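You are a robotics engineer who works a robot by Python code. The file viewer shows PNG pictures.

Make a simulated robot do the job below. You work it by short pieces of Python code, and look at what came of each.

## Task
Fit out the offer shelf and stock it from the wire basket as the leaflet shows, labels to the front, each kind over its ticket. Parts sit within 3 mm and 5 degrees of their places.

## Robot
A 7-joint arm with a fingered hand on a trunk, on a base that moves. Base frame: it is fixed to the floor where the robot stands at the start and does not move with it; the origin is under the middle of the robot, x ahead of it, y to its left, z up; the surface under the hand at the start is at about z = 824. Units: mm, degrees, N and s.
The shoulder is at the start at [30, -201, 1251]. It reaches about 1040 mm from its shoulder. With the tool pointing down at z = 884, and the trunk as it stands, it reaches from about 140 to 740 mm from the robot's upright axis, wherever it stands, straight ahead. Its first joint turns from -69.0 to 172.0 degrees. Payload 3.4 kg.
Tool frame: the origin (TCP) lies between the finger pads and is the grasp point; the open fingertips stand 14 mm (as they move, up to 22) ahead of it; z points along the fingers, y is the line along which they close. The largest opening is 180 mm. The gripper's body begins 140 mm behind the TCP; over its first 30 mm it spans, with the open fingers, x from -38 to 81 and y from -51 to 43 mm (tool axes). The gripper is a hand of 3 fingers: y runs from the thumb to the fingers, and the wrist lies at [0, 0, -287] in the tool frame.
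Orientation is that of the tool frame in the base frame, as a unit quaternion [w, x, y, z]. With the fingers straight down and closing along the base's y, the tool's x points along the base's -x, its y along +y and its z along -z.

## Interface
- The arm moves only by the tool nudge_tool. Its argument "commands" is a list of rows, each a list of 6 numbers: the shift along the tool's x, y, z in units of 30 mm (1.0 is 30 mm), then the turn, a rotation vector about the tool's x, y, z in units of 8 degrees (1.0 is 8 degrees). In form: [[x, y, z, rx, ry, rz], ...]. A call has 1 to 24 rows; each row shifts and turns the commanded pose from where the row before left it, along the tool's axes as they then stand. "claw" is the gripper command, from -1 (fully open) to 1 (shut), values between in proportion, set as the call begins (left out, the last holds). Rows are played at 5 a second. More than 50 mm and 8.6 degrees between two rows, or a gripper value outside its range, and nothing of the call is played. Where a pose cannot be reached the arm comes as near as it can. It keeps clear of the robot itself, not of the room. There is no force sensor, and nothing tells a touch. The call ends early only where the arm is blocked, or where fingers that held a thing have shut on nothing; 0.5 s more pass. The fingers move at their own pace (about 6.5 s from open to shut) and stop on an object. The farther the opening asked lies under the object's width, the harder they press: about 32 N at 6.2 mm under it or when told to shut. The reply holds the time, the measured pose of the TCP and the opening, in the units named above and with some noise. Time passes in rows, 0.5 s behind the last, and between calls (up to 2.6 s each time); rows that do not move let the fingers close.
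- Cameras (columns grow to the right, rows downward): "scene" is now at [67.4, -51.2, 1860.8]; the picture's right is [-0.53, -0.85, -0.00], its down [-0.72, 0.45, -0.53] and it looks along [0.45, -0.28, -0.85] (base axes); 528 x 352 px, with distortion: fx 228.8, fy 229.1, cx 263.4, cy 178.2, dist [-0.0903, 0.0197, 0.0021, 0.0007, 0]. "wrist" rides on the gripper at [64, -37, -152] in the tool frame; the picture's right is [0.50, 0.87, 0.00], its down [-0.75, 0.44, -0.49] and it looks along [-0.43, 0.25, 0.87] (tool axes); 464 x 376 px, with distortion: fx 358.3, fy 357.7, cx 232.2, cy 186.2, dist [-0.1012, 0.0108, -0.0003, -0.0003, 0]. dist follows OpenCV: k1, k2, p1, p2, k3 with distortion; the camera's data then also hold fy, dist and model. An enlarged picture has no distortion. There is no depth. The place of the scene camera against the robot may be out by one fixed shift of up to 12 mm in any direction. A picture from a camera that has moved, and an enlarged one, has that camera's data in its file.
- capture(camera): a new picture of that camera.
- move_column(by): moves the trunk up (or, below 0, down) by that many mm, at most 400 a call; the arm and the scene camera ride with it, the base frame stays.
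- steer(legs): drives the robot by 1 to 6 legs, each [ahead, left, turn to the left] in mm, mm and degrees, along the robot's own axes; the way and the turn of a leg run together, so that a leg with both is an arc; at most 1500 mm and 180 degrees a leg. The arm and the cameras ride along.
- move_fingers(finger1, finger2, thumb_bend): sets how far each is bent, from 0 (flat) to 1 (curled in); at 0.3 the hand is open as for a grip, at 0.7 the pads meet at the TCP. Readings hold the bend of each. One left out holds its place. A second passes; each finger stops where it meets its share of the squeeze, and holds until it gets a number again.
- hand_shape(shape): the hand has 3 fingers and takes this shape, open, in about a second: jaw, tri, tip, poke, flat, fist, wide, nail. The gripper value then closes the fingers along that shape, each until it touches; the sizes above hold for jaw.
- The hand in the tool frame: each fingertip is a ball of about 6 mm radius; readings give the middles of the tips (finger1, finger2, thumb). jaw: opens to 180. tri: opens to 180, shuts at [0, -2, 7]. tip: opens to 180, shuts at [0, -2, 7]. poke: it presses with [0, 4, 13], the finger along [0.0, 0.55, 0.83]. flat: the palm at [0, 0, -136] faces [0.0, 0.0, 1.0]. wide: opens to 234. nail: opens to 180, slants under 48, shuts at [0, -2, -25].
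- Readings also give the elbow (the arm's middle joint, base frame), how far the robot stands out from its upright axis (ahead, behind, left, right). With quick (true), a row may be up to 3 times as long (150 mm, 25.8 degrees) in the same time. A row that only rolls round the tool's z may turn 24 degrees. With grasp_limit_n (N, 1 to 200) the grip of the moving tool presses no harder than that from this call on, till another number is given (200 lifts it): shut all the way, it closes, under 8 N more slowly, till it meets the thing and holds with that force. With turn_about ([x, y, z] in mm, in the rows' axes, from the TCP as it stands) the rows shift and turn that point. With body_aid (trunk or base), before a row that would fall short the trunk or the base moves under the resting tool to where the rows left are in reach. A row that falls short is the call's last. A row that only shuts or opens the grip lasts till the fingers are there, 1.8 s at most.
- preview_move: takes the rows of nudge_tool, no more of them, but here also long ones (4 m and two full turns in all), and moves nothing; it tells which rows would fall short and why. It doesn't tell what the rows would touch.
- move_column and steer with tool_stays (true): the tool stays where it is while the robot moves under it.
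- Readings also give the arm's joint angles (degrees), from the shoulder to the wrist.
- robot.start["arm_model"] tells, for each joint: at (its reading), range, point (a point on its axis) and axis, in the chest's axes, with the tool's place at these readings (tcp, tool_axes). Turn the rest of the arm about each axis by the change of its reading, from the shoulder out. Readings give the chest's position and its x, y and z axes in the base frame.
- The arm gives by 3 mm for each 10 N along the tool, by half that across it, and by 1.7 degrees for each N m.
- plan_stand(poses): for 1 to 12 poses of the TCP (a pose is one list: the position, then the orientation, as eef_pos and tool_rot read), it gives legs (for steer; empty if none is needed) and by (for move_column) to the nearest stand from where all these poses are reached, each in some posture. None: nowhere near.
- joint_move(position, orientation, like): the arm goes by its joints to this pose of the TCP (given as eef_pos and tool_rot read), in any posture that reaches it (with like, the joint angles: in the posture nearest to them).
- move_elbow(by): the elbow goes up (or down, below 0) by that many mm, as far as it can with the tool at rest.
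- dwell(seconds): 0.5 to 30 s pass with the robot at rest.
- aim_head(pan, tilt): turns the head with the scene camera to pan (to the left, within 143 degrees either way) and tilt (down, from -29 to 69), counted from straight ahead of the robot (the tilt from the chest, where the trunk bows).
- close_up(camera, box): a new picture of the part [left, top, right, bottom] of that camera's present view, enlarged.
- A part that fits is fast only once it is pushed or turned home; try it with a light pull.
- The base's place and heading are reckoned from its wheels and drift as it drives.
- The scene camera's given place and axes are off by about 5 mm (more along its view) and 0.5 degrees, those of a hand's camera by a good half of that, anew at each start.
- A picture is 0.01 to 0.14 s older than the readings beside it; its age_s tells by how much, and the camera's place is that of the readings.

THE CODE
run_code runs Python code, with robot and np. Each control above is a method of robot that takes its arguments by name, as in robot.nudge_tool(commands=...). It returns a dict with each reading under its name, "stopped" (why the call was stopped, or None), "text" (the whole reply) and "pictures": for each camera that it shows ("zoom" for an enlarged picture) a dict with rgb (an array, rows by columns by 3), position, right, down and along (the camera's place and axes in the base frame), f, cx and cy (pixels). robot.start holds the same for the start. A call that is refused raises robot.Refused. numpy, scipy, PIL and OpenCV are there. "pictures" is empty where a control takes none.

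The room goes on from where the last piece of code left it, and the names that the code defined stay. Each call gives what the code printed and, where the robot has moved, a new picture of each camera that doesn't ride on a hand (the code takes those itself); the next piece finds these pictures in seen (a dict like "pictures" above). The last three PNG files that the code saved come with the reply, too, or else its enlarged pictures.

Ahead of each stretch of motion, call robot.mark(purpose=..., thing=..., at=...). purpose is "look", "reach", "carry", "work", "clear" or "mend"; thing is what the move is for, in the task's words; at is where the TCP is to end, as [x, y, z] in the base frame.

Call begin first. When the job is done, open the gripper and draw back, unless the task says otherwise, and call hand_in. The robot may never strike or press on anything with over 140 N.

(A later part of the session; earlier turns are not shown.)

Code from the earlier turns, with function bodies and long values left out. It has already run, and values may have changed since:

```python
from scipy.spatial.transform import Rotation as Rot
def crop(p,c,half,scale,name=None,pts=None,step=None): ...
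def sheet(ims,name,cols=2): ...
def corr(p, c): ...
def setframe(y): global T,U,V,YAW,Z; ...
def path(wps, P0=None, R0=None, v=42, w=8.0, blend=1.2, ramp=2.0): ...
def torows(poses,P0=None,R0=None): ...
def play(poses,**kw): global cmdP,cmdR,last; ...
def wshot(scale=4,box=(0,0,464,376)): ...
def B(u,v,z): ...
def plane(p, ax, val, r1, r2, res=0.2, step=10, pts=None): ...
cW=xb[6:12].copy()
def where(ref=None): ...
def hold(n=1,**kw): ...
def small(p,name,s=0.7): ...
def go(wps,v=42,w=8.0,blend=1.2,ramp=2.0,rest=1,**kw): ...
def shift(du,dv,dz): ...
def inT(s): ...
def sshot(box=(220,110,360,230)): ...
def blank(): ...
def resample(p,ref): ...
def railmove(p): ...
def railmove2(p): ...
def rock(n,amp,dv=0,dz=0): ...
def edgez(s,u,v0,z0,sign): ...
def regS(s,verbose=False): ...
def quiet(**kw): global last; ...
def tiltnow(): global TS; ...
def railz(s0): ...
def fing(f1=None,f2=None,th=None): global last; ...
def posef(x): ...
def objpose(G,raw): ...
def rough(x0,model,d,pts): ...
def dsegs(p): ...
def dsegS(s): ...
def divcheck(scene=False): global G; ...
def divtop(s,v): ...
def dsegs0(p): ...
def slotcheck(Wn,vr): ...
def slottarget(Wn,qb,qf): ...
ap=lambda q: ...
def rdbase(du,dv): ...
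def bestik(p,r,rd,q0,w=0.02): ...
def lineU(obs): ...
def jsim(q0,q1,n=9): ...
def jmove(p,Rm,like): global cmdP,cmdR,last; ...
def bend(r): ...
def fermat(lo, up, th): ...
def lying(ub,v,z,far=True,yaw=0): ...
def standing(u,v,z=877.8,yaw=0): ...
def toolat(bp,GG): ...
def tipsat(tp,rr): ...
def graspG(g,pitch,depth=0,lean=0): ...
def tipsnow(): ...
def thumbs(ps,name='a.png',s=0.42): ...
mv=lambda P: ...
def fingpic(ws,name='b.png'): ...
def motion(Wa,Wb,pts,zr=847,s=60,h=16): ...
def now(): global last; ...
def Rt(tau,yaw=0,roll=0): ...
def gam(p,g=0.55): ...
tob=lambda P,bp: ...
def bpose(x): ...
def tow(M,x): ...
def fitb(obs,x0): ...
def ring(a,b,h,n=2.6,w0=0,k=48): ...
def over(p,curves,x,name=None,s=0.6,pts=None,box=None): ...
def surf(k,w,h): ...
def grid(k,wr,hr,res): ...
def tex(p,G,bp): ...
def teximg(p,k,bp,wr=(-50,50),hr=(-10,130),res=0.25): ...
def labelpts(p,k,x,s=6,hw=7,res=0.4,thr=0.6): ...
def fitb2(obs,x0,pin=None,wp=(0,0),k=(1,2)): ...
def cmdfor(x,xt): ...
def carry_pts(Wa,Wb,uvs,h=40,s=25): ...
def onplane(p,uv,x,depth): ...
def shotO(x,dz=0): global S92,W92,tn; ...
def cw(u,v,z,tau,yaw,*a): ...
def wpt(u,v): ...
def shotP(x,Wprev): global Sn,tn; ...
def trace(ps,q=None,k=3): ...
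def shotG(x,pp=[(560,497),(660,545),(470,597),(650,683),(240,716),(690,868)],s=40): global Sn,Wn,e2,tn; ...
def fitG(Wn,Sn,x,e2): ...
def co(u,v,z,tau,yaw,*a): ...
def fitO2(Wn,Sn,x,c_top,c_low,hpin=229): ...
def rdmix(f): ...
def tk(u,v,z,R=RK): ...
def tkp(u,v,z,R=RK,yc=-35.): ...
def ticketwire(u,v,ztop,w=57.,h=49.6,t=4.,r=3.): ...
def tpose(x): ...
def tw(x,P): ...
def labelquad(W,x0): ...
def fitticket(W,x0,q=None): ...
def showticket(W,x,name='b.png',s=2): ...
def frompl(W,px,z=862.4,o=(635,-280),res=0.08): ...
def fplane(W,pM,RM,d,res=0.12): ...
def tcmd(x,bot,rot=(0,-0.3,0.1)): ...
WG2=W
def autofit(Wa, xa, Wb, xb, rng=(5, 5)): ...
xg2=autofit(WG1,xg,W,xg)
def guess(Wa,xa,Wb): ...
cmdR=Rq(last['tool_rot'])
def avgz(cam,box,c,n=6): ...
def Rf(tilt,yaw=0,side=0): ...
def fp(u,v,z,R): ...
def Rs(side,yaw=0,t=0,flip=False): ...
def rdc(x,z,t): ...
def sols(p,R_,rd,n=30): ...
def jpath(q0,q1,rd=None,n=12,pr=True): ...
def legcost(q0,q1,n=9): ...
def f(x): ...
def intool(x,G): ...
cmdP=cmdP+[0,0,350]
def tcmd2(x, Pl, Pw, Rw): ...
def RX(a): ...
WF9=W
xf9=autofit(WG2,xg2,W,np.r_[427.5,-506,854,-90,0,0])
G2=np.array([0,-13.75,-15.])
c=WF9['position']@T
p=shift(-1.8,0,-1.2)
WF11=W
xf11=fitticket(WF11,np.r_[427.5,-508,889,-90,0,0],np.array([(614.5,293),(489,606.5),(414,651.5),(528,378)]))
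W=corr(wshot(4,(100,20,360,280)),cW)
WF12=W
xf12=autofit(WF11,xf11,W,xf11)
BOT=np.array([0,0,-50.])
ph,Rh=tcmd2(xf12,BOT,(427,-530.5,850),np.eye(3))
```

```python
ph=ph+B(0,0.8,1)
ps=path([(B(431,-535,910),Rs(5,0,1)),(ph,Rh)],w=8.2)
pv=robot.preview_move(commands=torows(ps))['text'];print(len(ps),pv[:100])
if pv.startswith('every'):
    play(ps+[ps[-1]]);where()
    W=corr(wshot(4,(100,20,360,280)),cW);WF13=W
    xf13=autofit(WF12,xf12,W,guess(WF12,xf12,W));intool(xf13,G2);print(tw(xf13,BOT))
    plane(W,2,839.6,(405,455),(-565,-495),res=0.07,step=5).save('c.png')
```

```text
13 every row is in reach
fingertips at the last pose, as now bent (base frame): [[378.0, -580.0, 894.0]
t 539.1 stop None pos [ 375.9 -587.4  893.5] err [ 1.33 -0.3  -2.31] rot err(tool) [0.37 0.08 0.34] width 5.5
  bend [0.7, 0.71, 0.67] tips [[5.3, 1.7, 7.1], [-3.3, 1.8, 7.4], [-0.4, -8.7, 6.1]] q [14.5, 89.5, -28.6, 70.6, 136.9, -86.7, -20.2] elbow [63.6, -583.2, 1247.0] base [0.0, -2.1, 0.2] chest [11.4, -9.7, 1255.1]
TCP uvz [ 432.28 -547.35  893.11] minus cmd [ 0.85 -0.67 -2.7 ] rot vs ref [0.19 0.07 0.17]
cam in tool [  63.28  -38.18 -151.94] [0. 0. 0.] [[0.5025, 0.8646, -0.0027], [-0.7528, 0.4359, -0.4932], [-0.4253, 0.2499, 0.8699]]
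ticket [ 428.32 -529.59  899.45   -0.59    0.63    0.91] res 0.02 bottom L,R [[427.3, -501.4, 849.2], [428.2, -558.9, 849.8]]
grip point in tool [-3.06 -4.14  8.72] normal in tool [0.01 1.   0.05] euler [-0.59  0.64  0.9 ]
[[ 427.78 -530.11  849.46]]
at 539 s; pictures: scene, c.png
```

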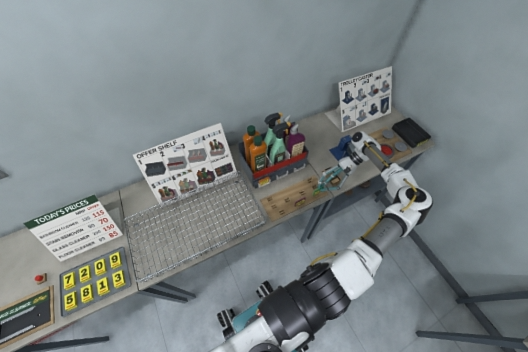

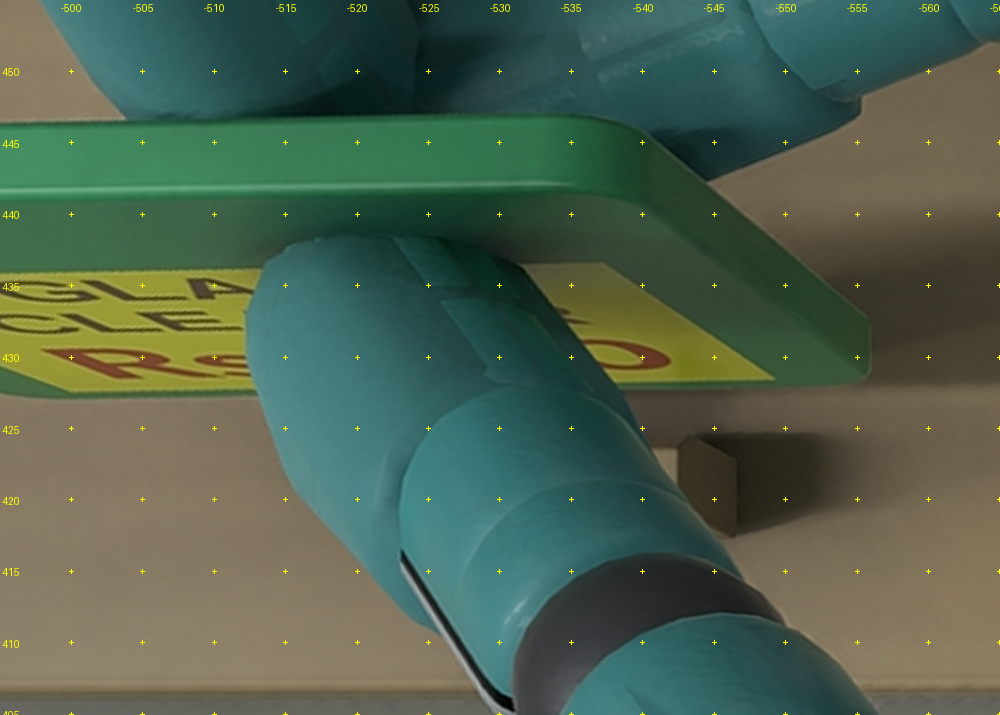

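```python
p1,R1=tcmd2(xf13,BOT,(427.5,-530.4,843),np.eye(3));p2=p1-[0,0,17.8]
go([(p1,R1,6),(p2,R1,5)],blend=0.6);where()
W=corr(wshot(4,(100,20,360,280)),cW);WF14=W
xf14=autofit(WF13,xf13,W,guess(WF13,xf13,W));intool(xf14,G2);b=tw(xf14,BOT)[0];print(b)
plane(W,2,839.6,(405,455),(-575,-495),res=0.08,step=5).save('c.png')
if b[2]<828 and np.abs(xf14[3:]).max()<3:
    hold(1,claw=0.6);where()
    W=corr(wshot(4,(100,20,360,280)),cW);WF15=W;small(W,'a.png',0.7)
    xf15=autofit(WG2,xg2,W,xf14);intool(xf15,G2);print(tw(xf15,BOT))
```

```text
t 540.9 stop None pos [ 373.7 -588.1  870.6] err [ 0.24 -0.3  -0.81] rot err(tool) [ 0.08  0.2  -0.08] width 5.5
  bend [0.7, 0.71, 0.67] tips [[5.3, 1.7, 7.1], [-3.3, 1.8, 7.4], [-0.4, -8.7, 6.1]] q [13.3, 87.8, -29.3, 68.9, 137.3, -84.9, -22.8] elbow [65.8, -584.0, 1230.7] base [0.0, -2.1, 0.2] chest [11.4, -9.5, 1255.1]
TCP uvz [ 430.31 -549.36  870.8 ] minus cmd [-0.09 -1.88 -0.61] rot vs ref [ 0.14  0.14 -0.09]
cam in tool [  63.13  -37.15 -153.25] [0. 0. 0.] [[0.5002, 0.8659, 0.0014], [-0.7535, 0.4362, -0.4919], [-0.4266, 0.245, 0.8706]]
ticket [ 426.51 -531.56  877.15    0.07   -0.23    0.25] res 0.09 bottom L,R [[426.6, -502.8, 827.2], [426.8, -560.2, 827.1]]
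grip point in tool [-3.11 -4.11  8.87] normal in tool [0.01 1.   0.05] euler [ 0.07 -0.23  0.25]
[ 426.7  -531.5   827.16]
t 542.7 stop None pos [ 373.6 -588.1  870.6] err [ 0.14 -0.3  -0.81] rot err(tool) [ 0.08  0.2  -0.08] width 35.9
  bend [0.62, 0.62, 0.62] tips [[21.3, 12.3, 7.8], [-21.1, 11.6, 6.3], [-0.3, -23.8, 7.0]] q [13.3, 87.8, -29.3, 69.0, 137.3, -84.9, -22.8] elbow [65.8, -584.0, 1230.7] base [0.0, -2.1, 0.2] chest [11.4, -9.5, 1255.1]
TCP uvz [ 430.24 -549.31  870.87] minus cmd [-0.17 -1.83 -0.55] rot vs ref [ 0.16  0.12 -0.1 ]
cam in tool [  63.28  -37.06 -153.24] [0. 0. 0.] [[0.5002, 0.8659, 0.0019], [-0.7532, 0.4364, -0.4921], [-0.4269, 0.2446, 0.8705]]
ticket [ 427.02 -533.43  875.05   -1.02   -0.18   -0.86] res 0.72 bottom L,R [[427.6, -505.6, 824.5], [426.7, -563.1, 825.6]]
grip point in tool [-6.01 -3.78  8.73] normal in tool [-0.    1.    0.04] euler [-1.02 -0.19 -0.86]
[[ 427.18 -534.32  825.06]]
at 543 s; pictures: scene, c.png, a.png
```

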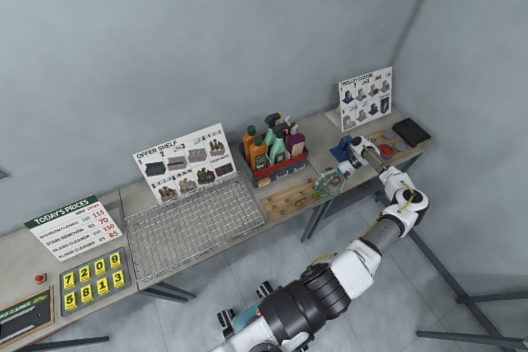

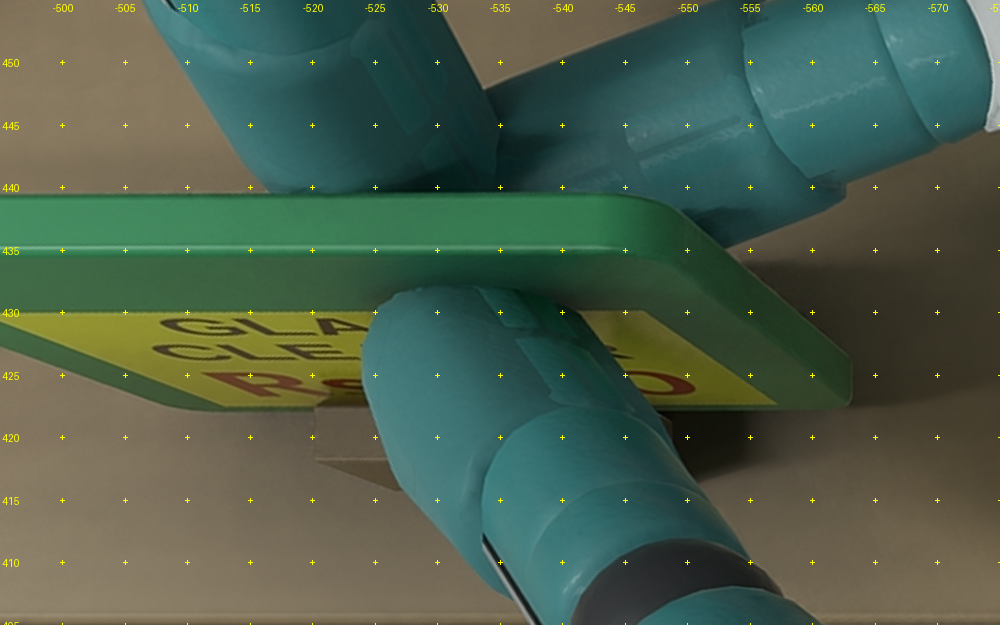

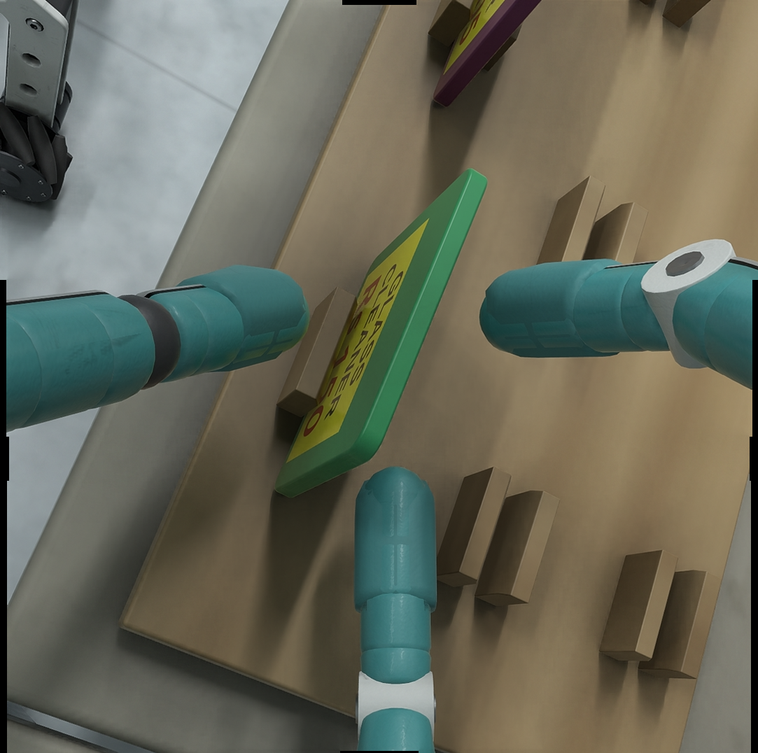

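```python
PIN=np.array([0,-3.,6.5]);R0=Rs(0,0,1)
pg=fp(427.3,-531.5+2,864.8,R0)
robot.mark(purpose='reach',thing='glass cleaner ticket',at=[float(x) for x in pg])
go([(fp(428.8,-538,867,Rs(22)),Rs(22,0,1)),(pg,R0)],w=8.2);where()
W=corr(wshot(4,(100,20,360,280)),cW);WF16=W
G3=np.array([0,0,-11.])
xf16=autofit(WG2,xg2,W,np.r_[427,-531.5,875.5,0,0,0]);intool(xf16,G3);showticket(W,xf16)
```

```text
t 545.6 stop None pos [ 374.1 -569.3  872.5] err [-0.95  0.59  1.15] rot err(tool) [ 0.05  0.37 -0.15] width 35.9
  bend [0.62, 0.62, 0.62] tips [[21.3, 12.3, 7.8], [-21.1, 11.6, 6.3], [-0.3, -23.8, 7.0]] q [-2.8, 111.3, -27.9, 116.3, 96.8, -51.4, 25.3] elbow [68.2, -564.9, 1379.4] base [0.0, -2.1, 0.2] chest [10.6, -8.7, 1254.6]
TCP uvz [ 428.96 -530.11  872.01] minus cmd [-1.23 -0.61  0.66] rot vs ref [ 0.09  0.27 -0.08]
cam in tool [  63.22  -37.03 -151.43] [0. 0. 0.] [[0.4989, 0.8666, 0.0017], [-0.7537, 0.4348, -0.4927], [-0.4277, 0.2446, 0.8702]]
ticket [ 427.68 -533.59  874.76   -0.24   -0.05   -1.79] res 0.05 bottom L,R [[428.6, -505.1, 824.6], [426.8, -562.5, 824.9]]
grip point in tool [-3.55 -1.41  8.21] normal in tool [-0.03  1.    0.01] euler [-0.24 -0.06 -1.79]
at 546 s; pictures: scene, b.png
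```

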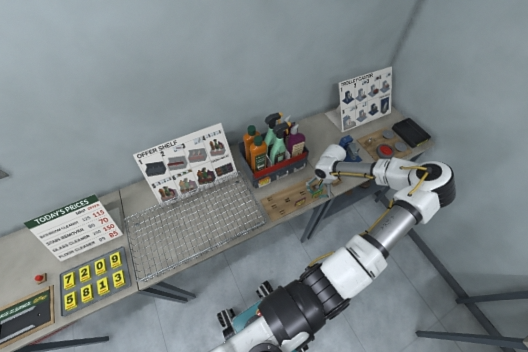

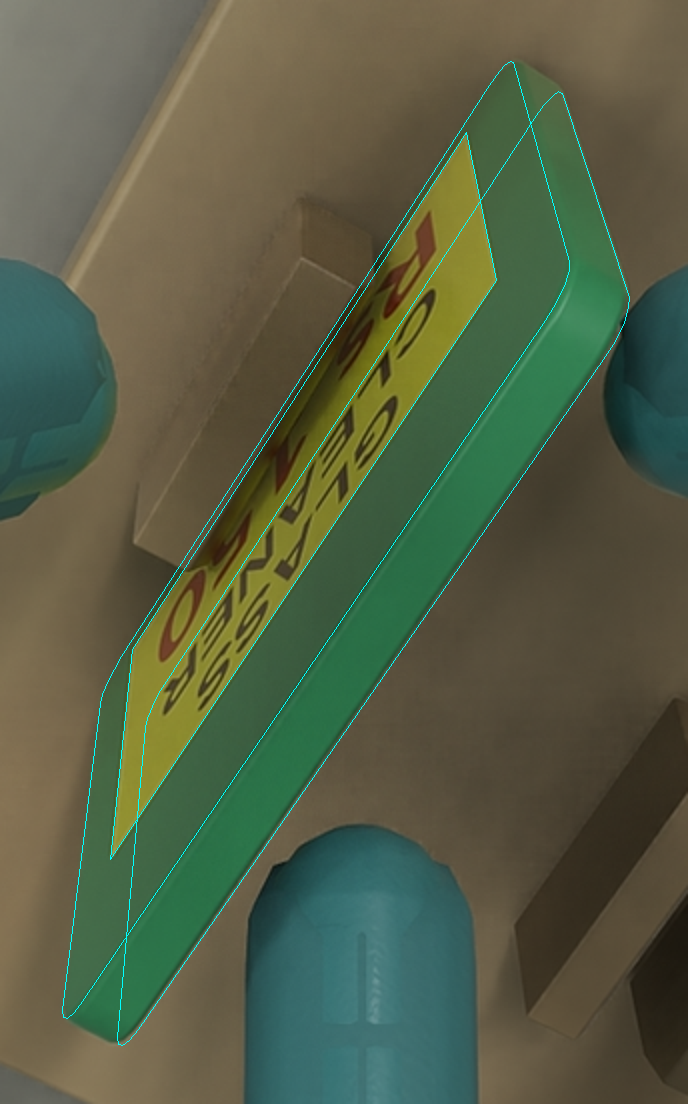

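```python
p=cmdP+cmdR@[-2.5,1.2,1.5]
play([(p,cmdR)]*8,claw=1,grasp_limit_n=15);where()
W=corr(wshot(4,(100,20,360,280)),cW);WF17=W
xf17=autofit(WF16,xf16,W,xf16);intool(xf17,G3);showticket(W,xf17,'a.png')
robot.mark(purpose='carry',thing='glass cleaner ticket',at=[float(x) for x in fp(605,-430.5,873,Rs(0,0,15))])
go([(shift(0,0,15),None,7),(shift(3,2,34),None,12)],rest=0);where()
W=corr(wshot(4,(100,20,360,280)),cW);WF18=W
xf18=autofit(WF17,xf17,W,guess(WF17,xf17,W));intool(xf18,G3);showticket(W,xf18)
```

```text
t 547.7 stop None pos [ 376.1 -572.2  870.2] err [0.08 0.3  0.33] rot err(tool) [ 0.05  0.37 -0.15] width 5.9
  bend [0.7, 0.71, 0.68] tips [[4.6, 3.7, 5.6], [-3.4, 2.7, 6.0], [-0.1, -7.8, 6.3]] q [-3.1, 110.7, -27.3, 115.6, 96.7, -51.8, 25.0] elbow [69.2, -566.2, 1376.4] base [0.0, -2.1, 0.2] chest [10.6, -8.7, 1254.6]
TCP uvz [ 431.39 -534.    869.72] minus cmd [-0.02 -2.   -0.15] rot vs ref [0.07 0.27 0.13]
cam in tool [  62.15  -36.72 -151.43] [0. 0. 0.] [[0.4957, 0.8685, 0.0012], [-0.7553, 0.4319, -0.4929], [-0.4285, 0.2434, 0.87]]
ticket [ 427.98 -534.33  875.07   -1.48   -0.3    -0.96] res 0.04 bottom L,R [[428.7, -506.9, 824.3], [427.7, -564.4, 825.8]]
grip point in tool [-0.65 -3.45  5.59] normal in tool [-0.01  1.    0.01] euler [-1.48 -0.31 -0.96]
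t 549.4 stop None pos [ 378.  -570.2  905.7] err [-1.2   0.61  1.83] rot err(tool) [ 0.05  0.37 -0.15] width 6.6
  bend [0.7, 0.71, 0.68] tips [[4.6, 3.7, 5.6], [-3.4, 3.4, 5.5], [-0.1, -7.8, 6.3]] q [0.1, 113.5, -27.0, 116.4, 100.8, -54.2, 23.4] elbow [65.5, -560.7, 1394.3] base [0.0, -2.1, 0.2] chest [10.5, -8.7, 1254.6]
TCP uvz [ 433.23 -531.22  904.65] minus cmd [-1.19 -1.22  0.78] rot vs ref [ 0.09  0.23 -0.01]
cam in tool [  62.75  -36.69 -150.83] [0. 0. 0.] [[0.498, 0.8672, 0.0019], [-0.7539, 0.4339, -0.4932], [-0.4285, 0.2442, 0.8699]]
ticket [ 429.87 -531.6   910.02   -1.24   -0.4    -0.46] res 0.02 bottom L,R [[430.4, -503.9, 859.4], [430.0, -561.4, 860.7]]
grip point in tool [-0.63 -3.37  5.57] normal in tool [-0.01  1.    0.01] euler [-1.24 -0.4  -0.45]
at 549 s; pictures: scene, a.png, b.png
```

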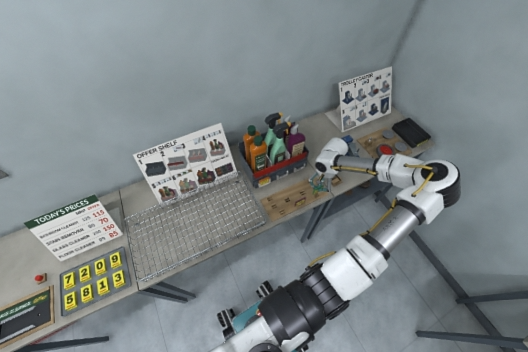

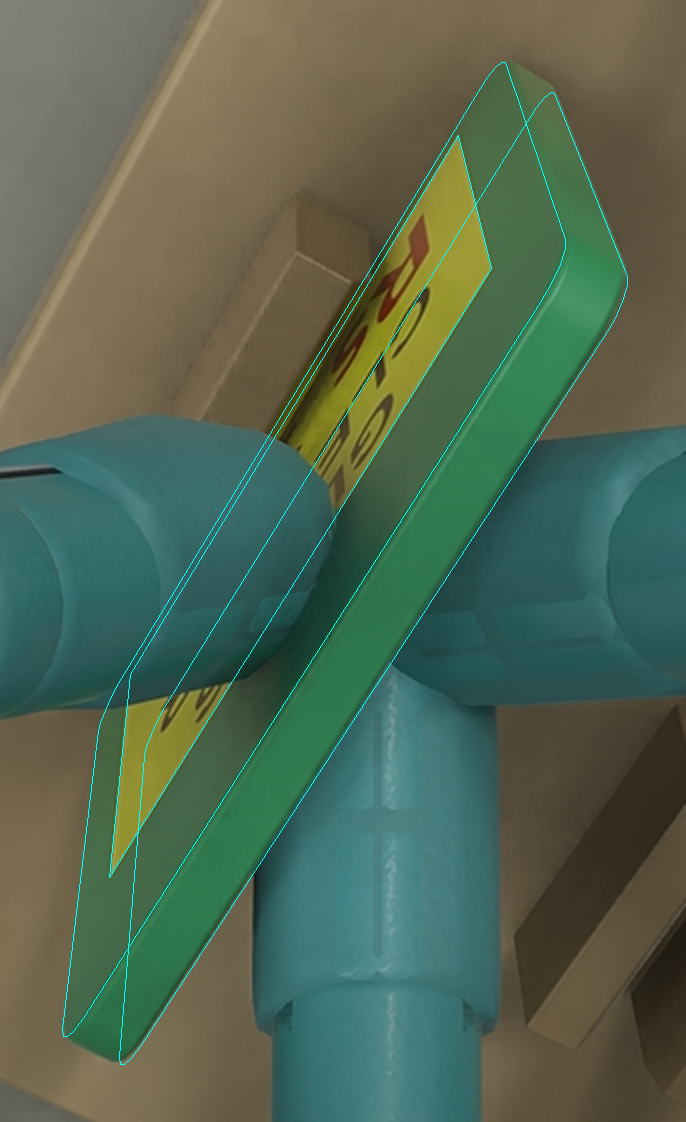

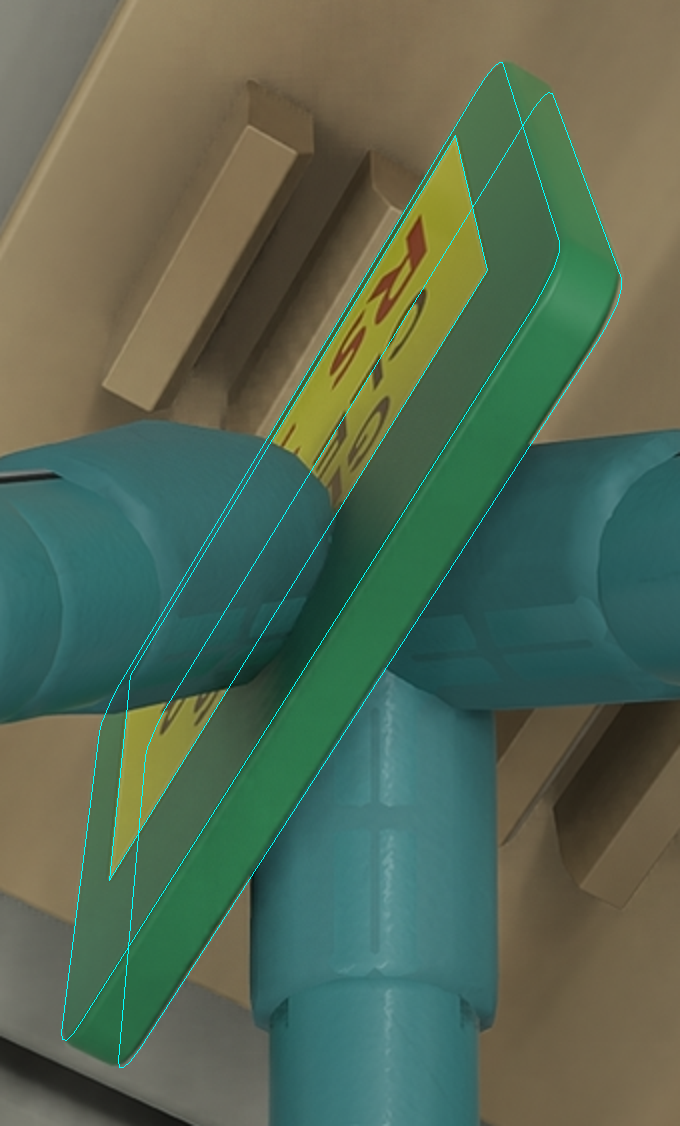

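```python
def RY(a): return Rot.from_euler('y',a,degrees=True).as_matrix()
ph,Rh=tcmd2(xf18,BOT,(603.5,-430.5,868),RY(-8));print(ph@T,(Rh.T@T).round(2))
ps=path([(shift(35,15,22),None,25),(ph+B(-30,-10,14),Rh,34),(ph,Rh,12)])
pv=robot.preview_move(commands=torows(ps))['text'];print(len(ps),pv[:100]);trace(ps)
if pv.startswith('every'):
    play(ps+[ps[-1]]);where()
    W=corr(wshot(4,(100,20,380,300)),cW);WF19=W;small(W,'a.png',0.8)
    xf19=autofit(WF18,xf18,W,guess(WF18,xf18,W));intool(xf19,G3);print(tw(xf19,BOT),W['position']@T)
    plane(W,2,861.5,(585,635),(-476,-386),res=0.08,step=5).save('c.png')
```

```text
[ 601.76 -428.76  911.86] [[-0.01  1.    0.02]
 [ 0.99  0.01  0.15]
 [ 0.15  0.02 -0.99]]
11 every row is in reach
fingertips at the last pose, as now bent (base frame): [[560.0, -483.0, 907.0]
[ 439. -528.  907.] [ -1. 112. -25. 115. 100. -55.  23.] 0.0 [ 121. -555. 1386.] [ 434. -528. 1194.]
[ 498. -494.  926.] [-16. 111.  -5. 112. 100. -59.  27.] 0.0 [ 155. -551. 1373.] [ 482. -495. 1212.]
[ 568. -443.  924.] [-33. 118.  10. 108. 102. -50.  32.] 0.0 [ 214. -522. 1387.] [ 528. -449. 1208.]
[ 599. -430.  913.] [-42. 122.  16. 103. 104. -47.  32.] 0.0 [ 248. -502. 1386.] [ 556. -436. 1197.]
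[ 602. -429.  912.] [-42. 122.  16. 103. 104. -47.  32.] 0.0 [ 250. -501. 1386.] [ 559. -435. 1196.]
t 551.9 stop None pos [ 556.4 -486.3  911.1] err [ 0.56  0.52 -0.76] rot err(tool) [-0.02  0.1   0.17] width 6.6
  bend [0.7, 0.71, 0.68] tips [[4.6, 3.7, 5.6], [-3.4, 3.4, 5.5], [-0.1, -7.8, 6.3]] q [-41.9, 120.6, 17.7, 104.4, 101.8, -49.1, 33.9] elbow [192.0, -528.4, 1381.5] base [0.0, -2.1, 0.2] chest [13.0, -7.1, 1255.8]
TCP uvz [ 601.75 -428.31  910.42] minus cmd [-0.    0.46 -1.44] rot vs ref [-0.05 -0.    0.09]
cam in tool [  64.11  -37.77 -151.27] [0. 0. 0.] [[0.5011, 0.8653, 0.0006], [-0.7526, 0.4361, -0.4933], [-0.4271, 0.2468, 0.8699]]
ticket [ 597.77 -428.78  915.34   -0.24   -7.96    0.05] res 0.02 bottom L,R [[604.7, -400.2, 865.7], [604.7, -457.7, 865.9]]
grip point in tool [-0.62 -3.33  5.53] normal in tool [-0.01  1.    0.01] euler [-0.25 -7.96  0.07]
[[ 604.7  -428.99  865.82]] [ 540.31 -370.35 1058.48]
at 552 s; pictures: scene, a.png, c.png
```

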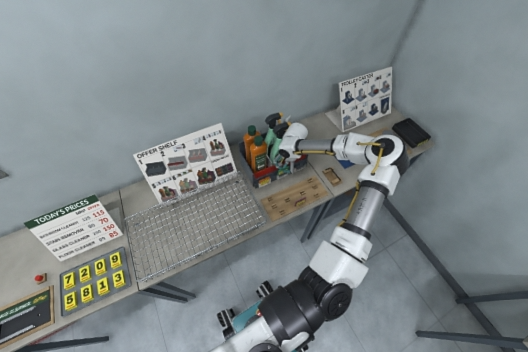

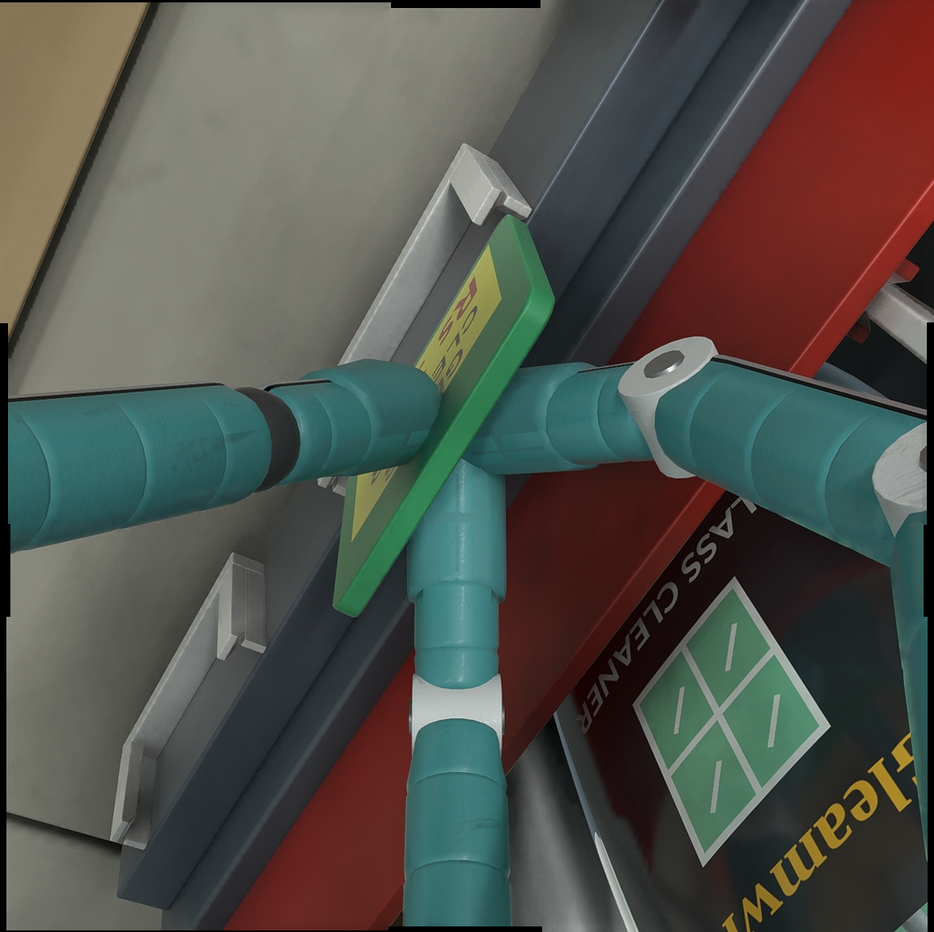

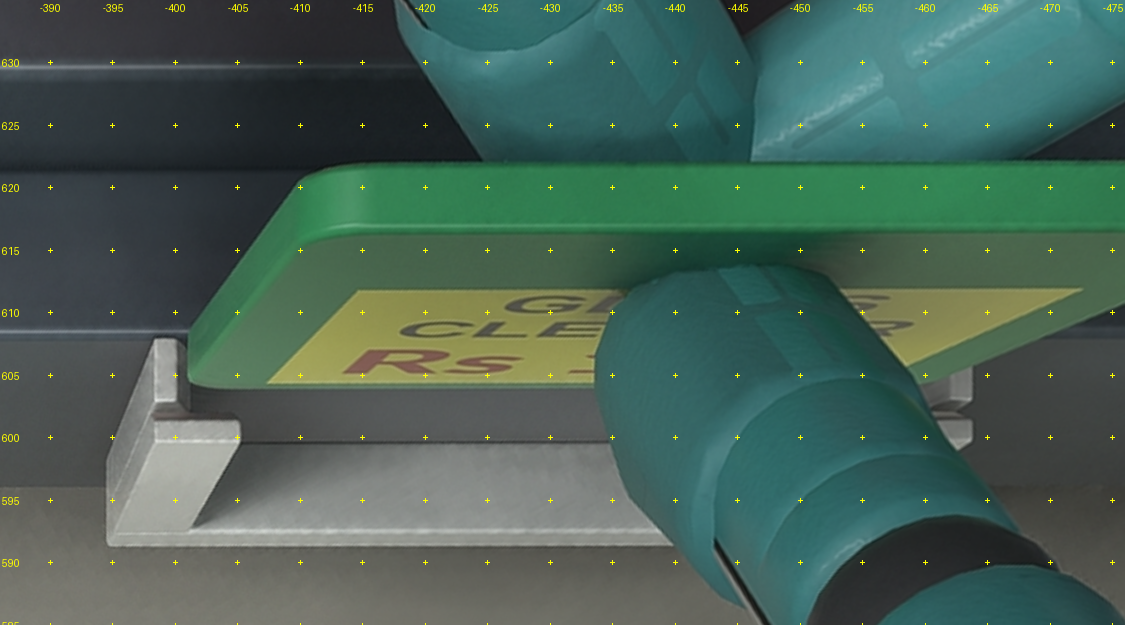

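```python
p1,R1=tcmd2(xf19,BOT,(604.4,-431.1,863.8),RY(-8));p2,_=tcmd2(xf19,BOT,(604.8,-431.1,858.5),RY(-8));p3,_=tcmd2(xf19,BOT,(605.9,-431.1,851),RY(-8))
go([(p1,R1,2),(p2,R1,3),(p3,R1,3)],blend=0.5);where()
W=corr(wshot(4,(100,20,380,300)),cW);WF20=W
xf20=autofit(WF19,xf19,W,guess(WF19,xf19,W));intool(xf20,G3);print(tw(xf20,BOT),tw(xf20,G3))
plane(W,2,861.5,(585,635),(-476,-386),res=0.08,step=5).save('c.png')
```

```text
t 553.9 stop None pos [ 555.9 -490.6  896.4] err [-0.88 -1.38 -0.64] rot err(tool) [ 0.01 -0.13  0.1 ] width 6.6
  bend [0.7, 0.71, 0.68] tips [[4.6, 3.7, 5.6], [-3.4, 3.4, 5.5], [-0.1, -7.8, 6.3]] q [-44.2, 120.6, 17.9, 103.5, 101.1, -47.3, 33.8] elbow [195.9, -527.3, 1373.6] base [0.0, -2.1, 0.2] chest [13.0, -7.0, 1255.8]
TCP uvz [ 602.03 -432.08  896.37] minus cmd [-0.9  -1.02 -0.68] rot vs ref [-0.02 -0.19  0.05]
cam in tool [  64.56  -37.3  -151.9 ] [0. 0. 0.] [[0.5008, 0.8655, 0.0001], [-0.7533, 0.4358, -0.4926], [-0.4264, 0.2467, 0.8702]]
ticket [ 598.   -432.72  901.16    0.43   -8.39    0.02] res 0.03 bottom L,R [[605.3, -403.6, 851.9], [605.3, -461.1, 851.5]]
grip point in tool [-0.67 -3.32  5.65] normal in tool [-0.01  1.    0.  ] euler [ 0.44 -8.39 -0.01]
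[[ 605.29 -432.34  851.69]] [[ 599.61 -432.64  890.27]]
at 554 s; pictures: scene, c.png
```

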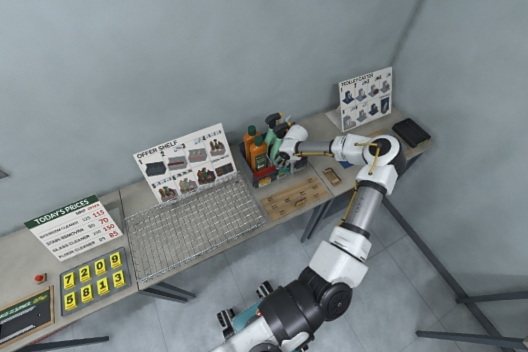

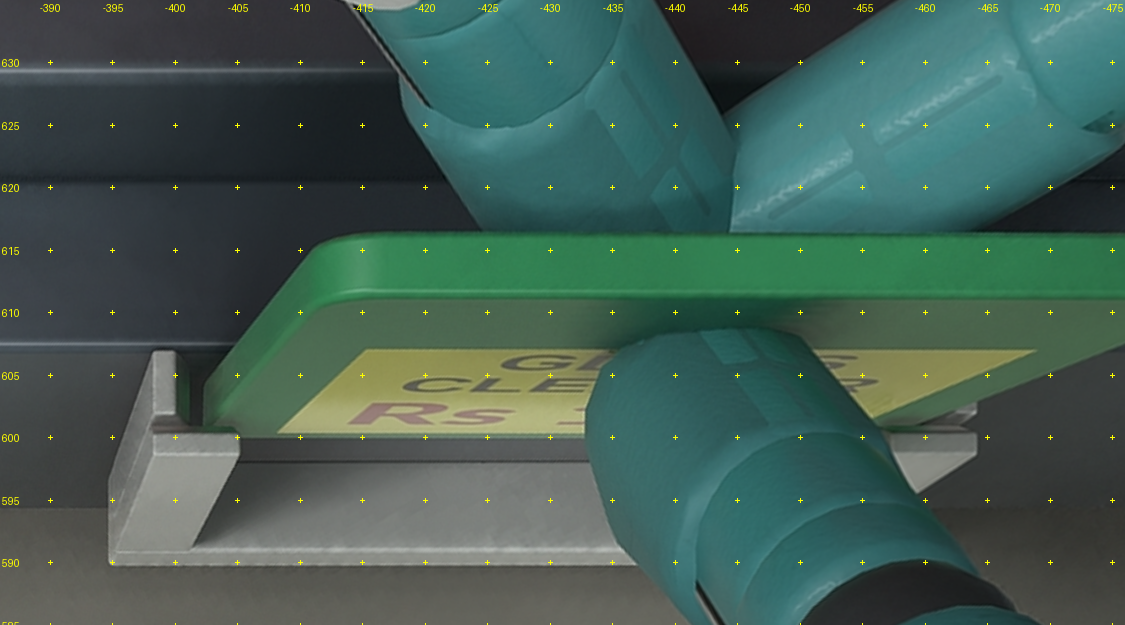

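```python
def pcmd(x,Pw,dt,roll=0):
    return tcmd2(x,G3,Pw,RX(roll)@RY(-dt)@tpose(x))
w=[pcmd(xf20,(601.5,-431.7,887.3),2.5)+(3,),pcmd(xf20,(602.8,-431.4,881),5)+(3,),pcmd(xf20,(603.8,-431.3,872.4),7.5)+(3,)]
go(w,blend=0.6);where()
W=corr(wshot(4,(100,20,380,300)),cW);WF21=W
x0=guess(WF20,xf20,W);g=tw(x0,G3)[0];x0=np.r_[g+[0,0,11],0,-2,0]
xf21=autofit(WF20,xf20,W,x0);intool(xf21,G3);print(tw(xf21,BOT),tw(xf21,G3));small(W,'a.png',0.8)
plane(W,2,861.5,(585,635),(-476,-386),res=0.08,step=5).save('c.png')
```

```text
t 555.9 stop None pos [ 559.3 -488.5  879.3] err [-0.97 -0.27 -0.13] rot err(tool) [0.26 0.03 0.  ] width 6.6
  bend [0.7, 0.71, 0.68] tips [[4.2, 4.0, 5.5], [-4.5, 3.0, 6.3], [-0.1, -7.8, 6.3]] q [-42.2, 116.7, 12.6, 109.3, 86.3, -39.0, 43.9] elbow [173.9, -543.6, 1364.8] base [0.0, -2.1, 0.2] chest [12.1, -7.4, 1254.5]
TCP uvz [ 605.23 -430.4   879.93] minus cmd [-1.08 -0.68  0.5 ] rot vs ref [0.29 0.05 0.23]
cam in tool [  63.8   -36.62 -152.7 ] [0. 0. 0.] [[0.4966, 0.868, 0.0003], [-0.756, 0.4327, -0.4911], [-0.4265, 0.2436, 0.8711]]
ticket [ 604.01 -431.04  885.04   -0.29   -2.68   -0.03] res 0.03 bottom L,R [[606.4, -402.5, 835.0], [606.3, -460.0, 835.2]]
grip point in tool [-0.84 -2.29  5.44] normal in tool [-0.01  0.97  0.23] euler [-0.29 -2.68 -0.03]
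[[ 606.35 -431.3   835.1 ]] [[ 604.52 -431.1   874.05]]
at 556 s; pictures: scene, a.png, c.png
```

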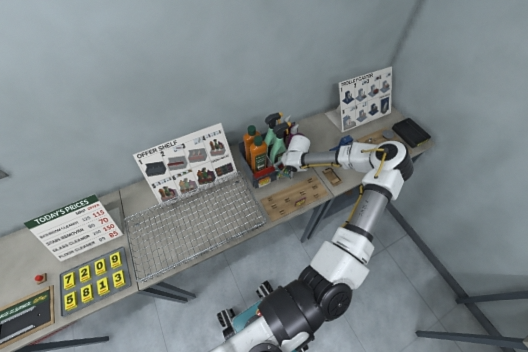

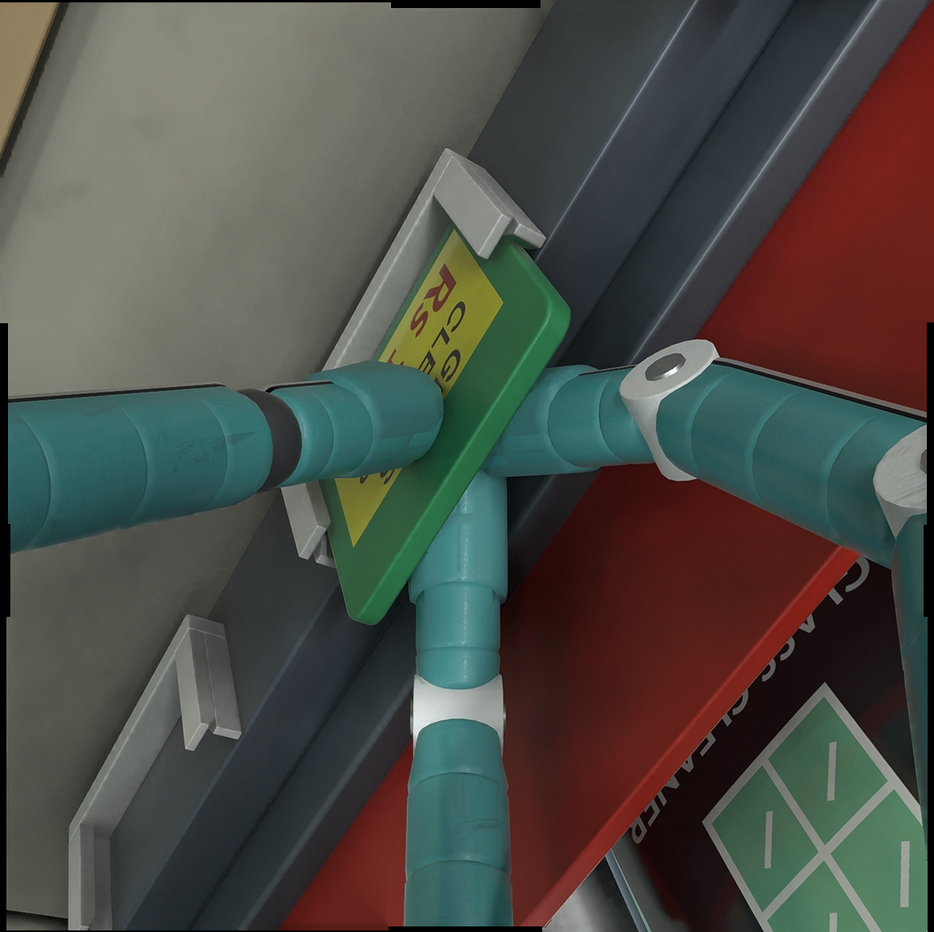

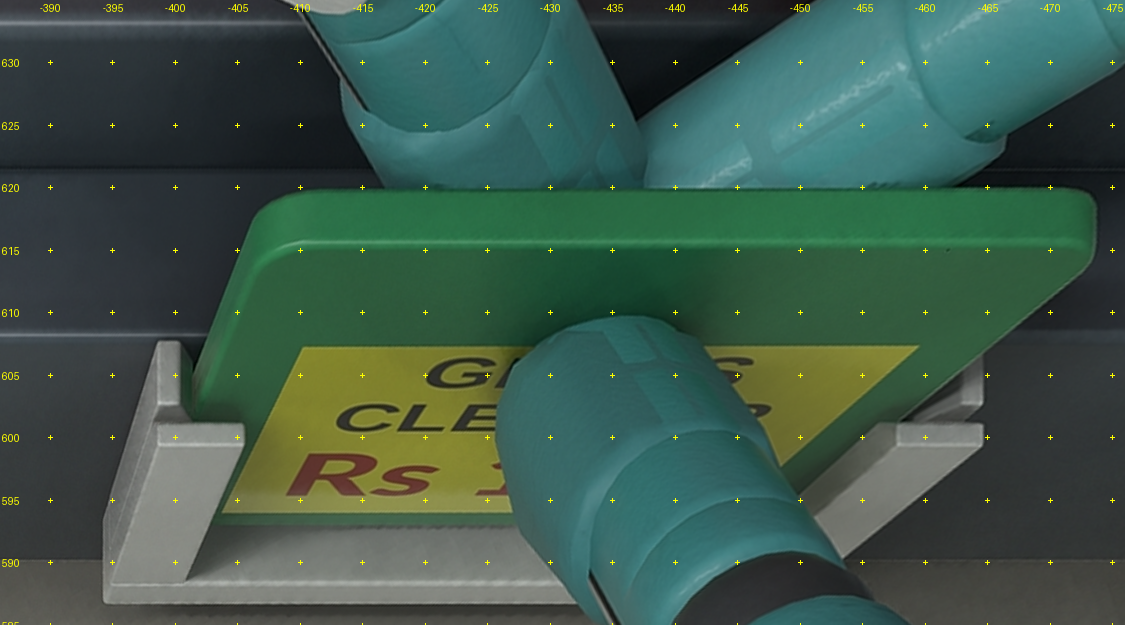

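```python
play([(shift(0.3,0,-2.2),cmdR)]);where()
W=corr(wshot(4,(100,20,380,300)),cW);WF22=W
xf22=autofit(WF21,xf21,W,guess(WF21,xf21,W));intool(xf22,G3);print(tw(xf22,BOT))
robot.mark(purpose='clear',thing='glass cleaner ticket',at=[float(x) for x in shift(-10,0,35)])
p,r_=pcmd(xf22,tw(xf22,G3)[0]+[1.0,0,0.8],6)
play(path([(p,r_)],w=3)+[(p,r_)],claw=0.78);where()
W=corr(wshot(4,(100,20,380,300)),cW);WF23=W;small(W,'a.png',0.8)
xf23=autofit(WF22,xf22,W,xf22);intool(xf23,G3);print(tw(xf23,BOT))
sheet([plane(Wk,2,861.5,(580,625),(-476,-386),res=0.09,step=5) for Wk in(WF22,WF23)],'c.png',1)
```

```text
t 556.4 stop None pos [ 559.8 -490.3  879.5] err [-0.77 -2.04  2.27] rot err(tool) [0.26 0.03 0.  ] width 6.6
  bend [0.7, 0.7, 0.68] tips [[4.2, 4.0, 5.5], [-4.5, 3.0, 6.3], [-0.1, -7.8, 6.3]] q [-42.3, 116.7, 12.6, 109.3, 86.1, -38.8, 44.0] elbow [175.1, -542.0, 1363.2] base [0.0, -2.1, 0.2] chest [12.4, -7.4, 1254.5]
TCP uvz [ 604.97 -431.88  876.46] minus cmd [-1.63 -2.16 -0.78] rot vs ref [ 0.19 -0.02  0.14]
cam in tool [  64.1   -38.88 -149.28] [0. 0. 0.] [[0.4979, 0.8673, -0.0006], [-0.7548, 0.4331, -0.4927], [-0.4271, 0.2458, 0.8701]]
ticket [ 603.68 -432.42  881.6    -0.01   -3.12    0.06] res 0.05 bottom L,R [[606.4, -403.7, 831.7], [606.4, -461.2, 831.7]]
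grip point in tool [-0.67 -2.27  5.41] normal in tool [-0.01  0.98  0.22] euler [-0.02 -3.12  0.06]
[[ 606.4  -432.43  831.67]]
t 557.8 stop None pos [ 560.1 -490.1  879.2] err [-0.85 -1.8   1.12] rot err(tool) [0.16 0.16 0.24] width 19.2
  bend [0.66, 0.66, 0.66] tips [[13.8, 6.8, 6.9], [-15.1, 6.6, 6.8], [-0.3, -16.1, 7.5]] q [-39.3, 110.9, 9.1, 113.6, 71.0, -36.4, 52.8] elbow [145.8, -556.9, 1342.5] base [0.0, -2.1, 0.2] chest [11.7, -7.4, 1254.5]
TCP uvz [ 606.42 -429.26  878.1 ] minus cmd [-0.57  0.45  0.03] rot vs ref [ 0.01 -0.02  0.3 ]
cam in tool [  66.82  -37.67 -150.58] [0. 0. 0.] [[0.499, 0.8666, -0.0008], [-0.7531, 0.4332, -0.4952], [-0.4288, 0.2478, 0.8688]]
ticket [ 605.77 -429.29  882.63   -1.38   -3.28    0.21] res 0.35 bottom L,R [[608.5, -401.8, 832.0], [608.7, -459.2, 833.4]]
grip point in tool [-0.44 -2.45  5.96] normal in tool [-0.01  0.95  0.32] euler [-1.39 -3.28  0.25]
[[ 608.63 -430.49  832.73]]
at 558 s; pictures: scene, a.png, c.png
```

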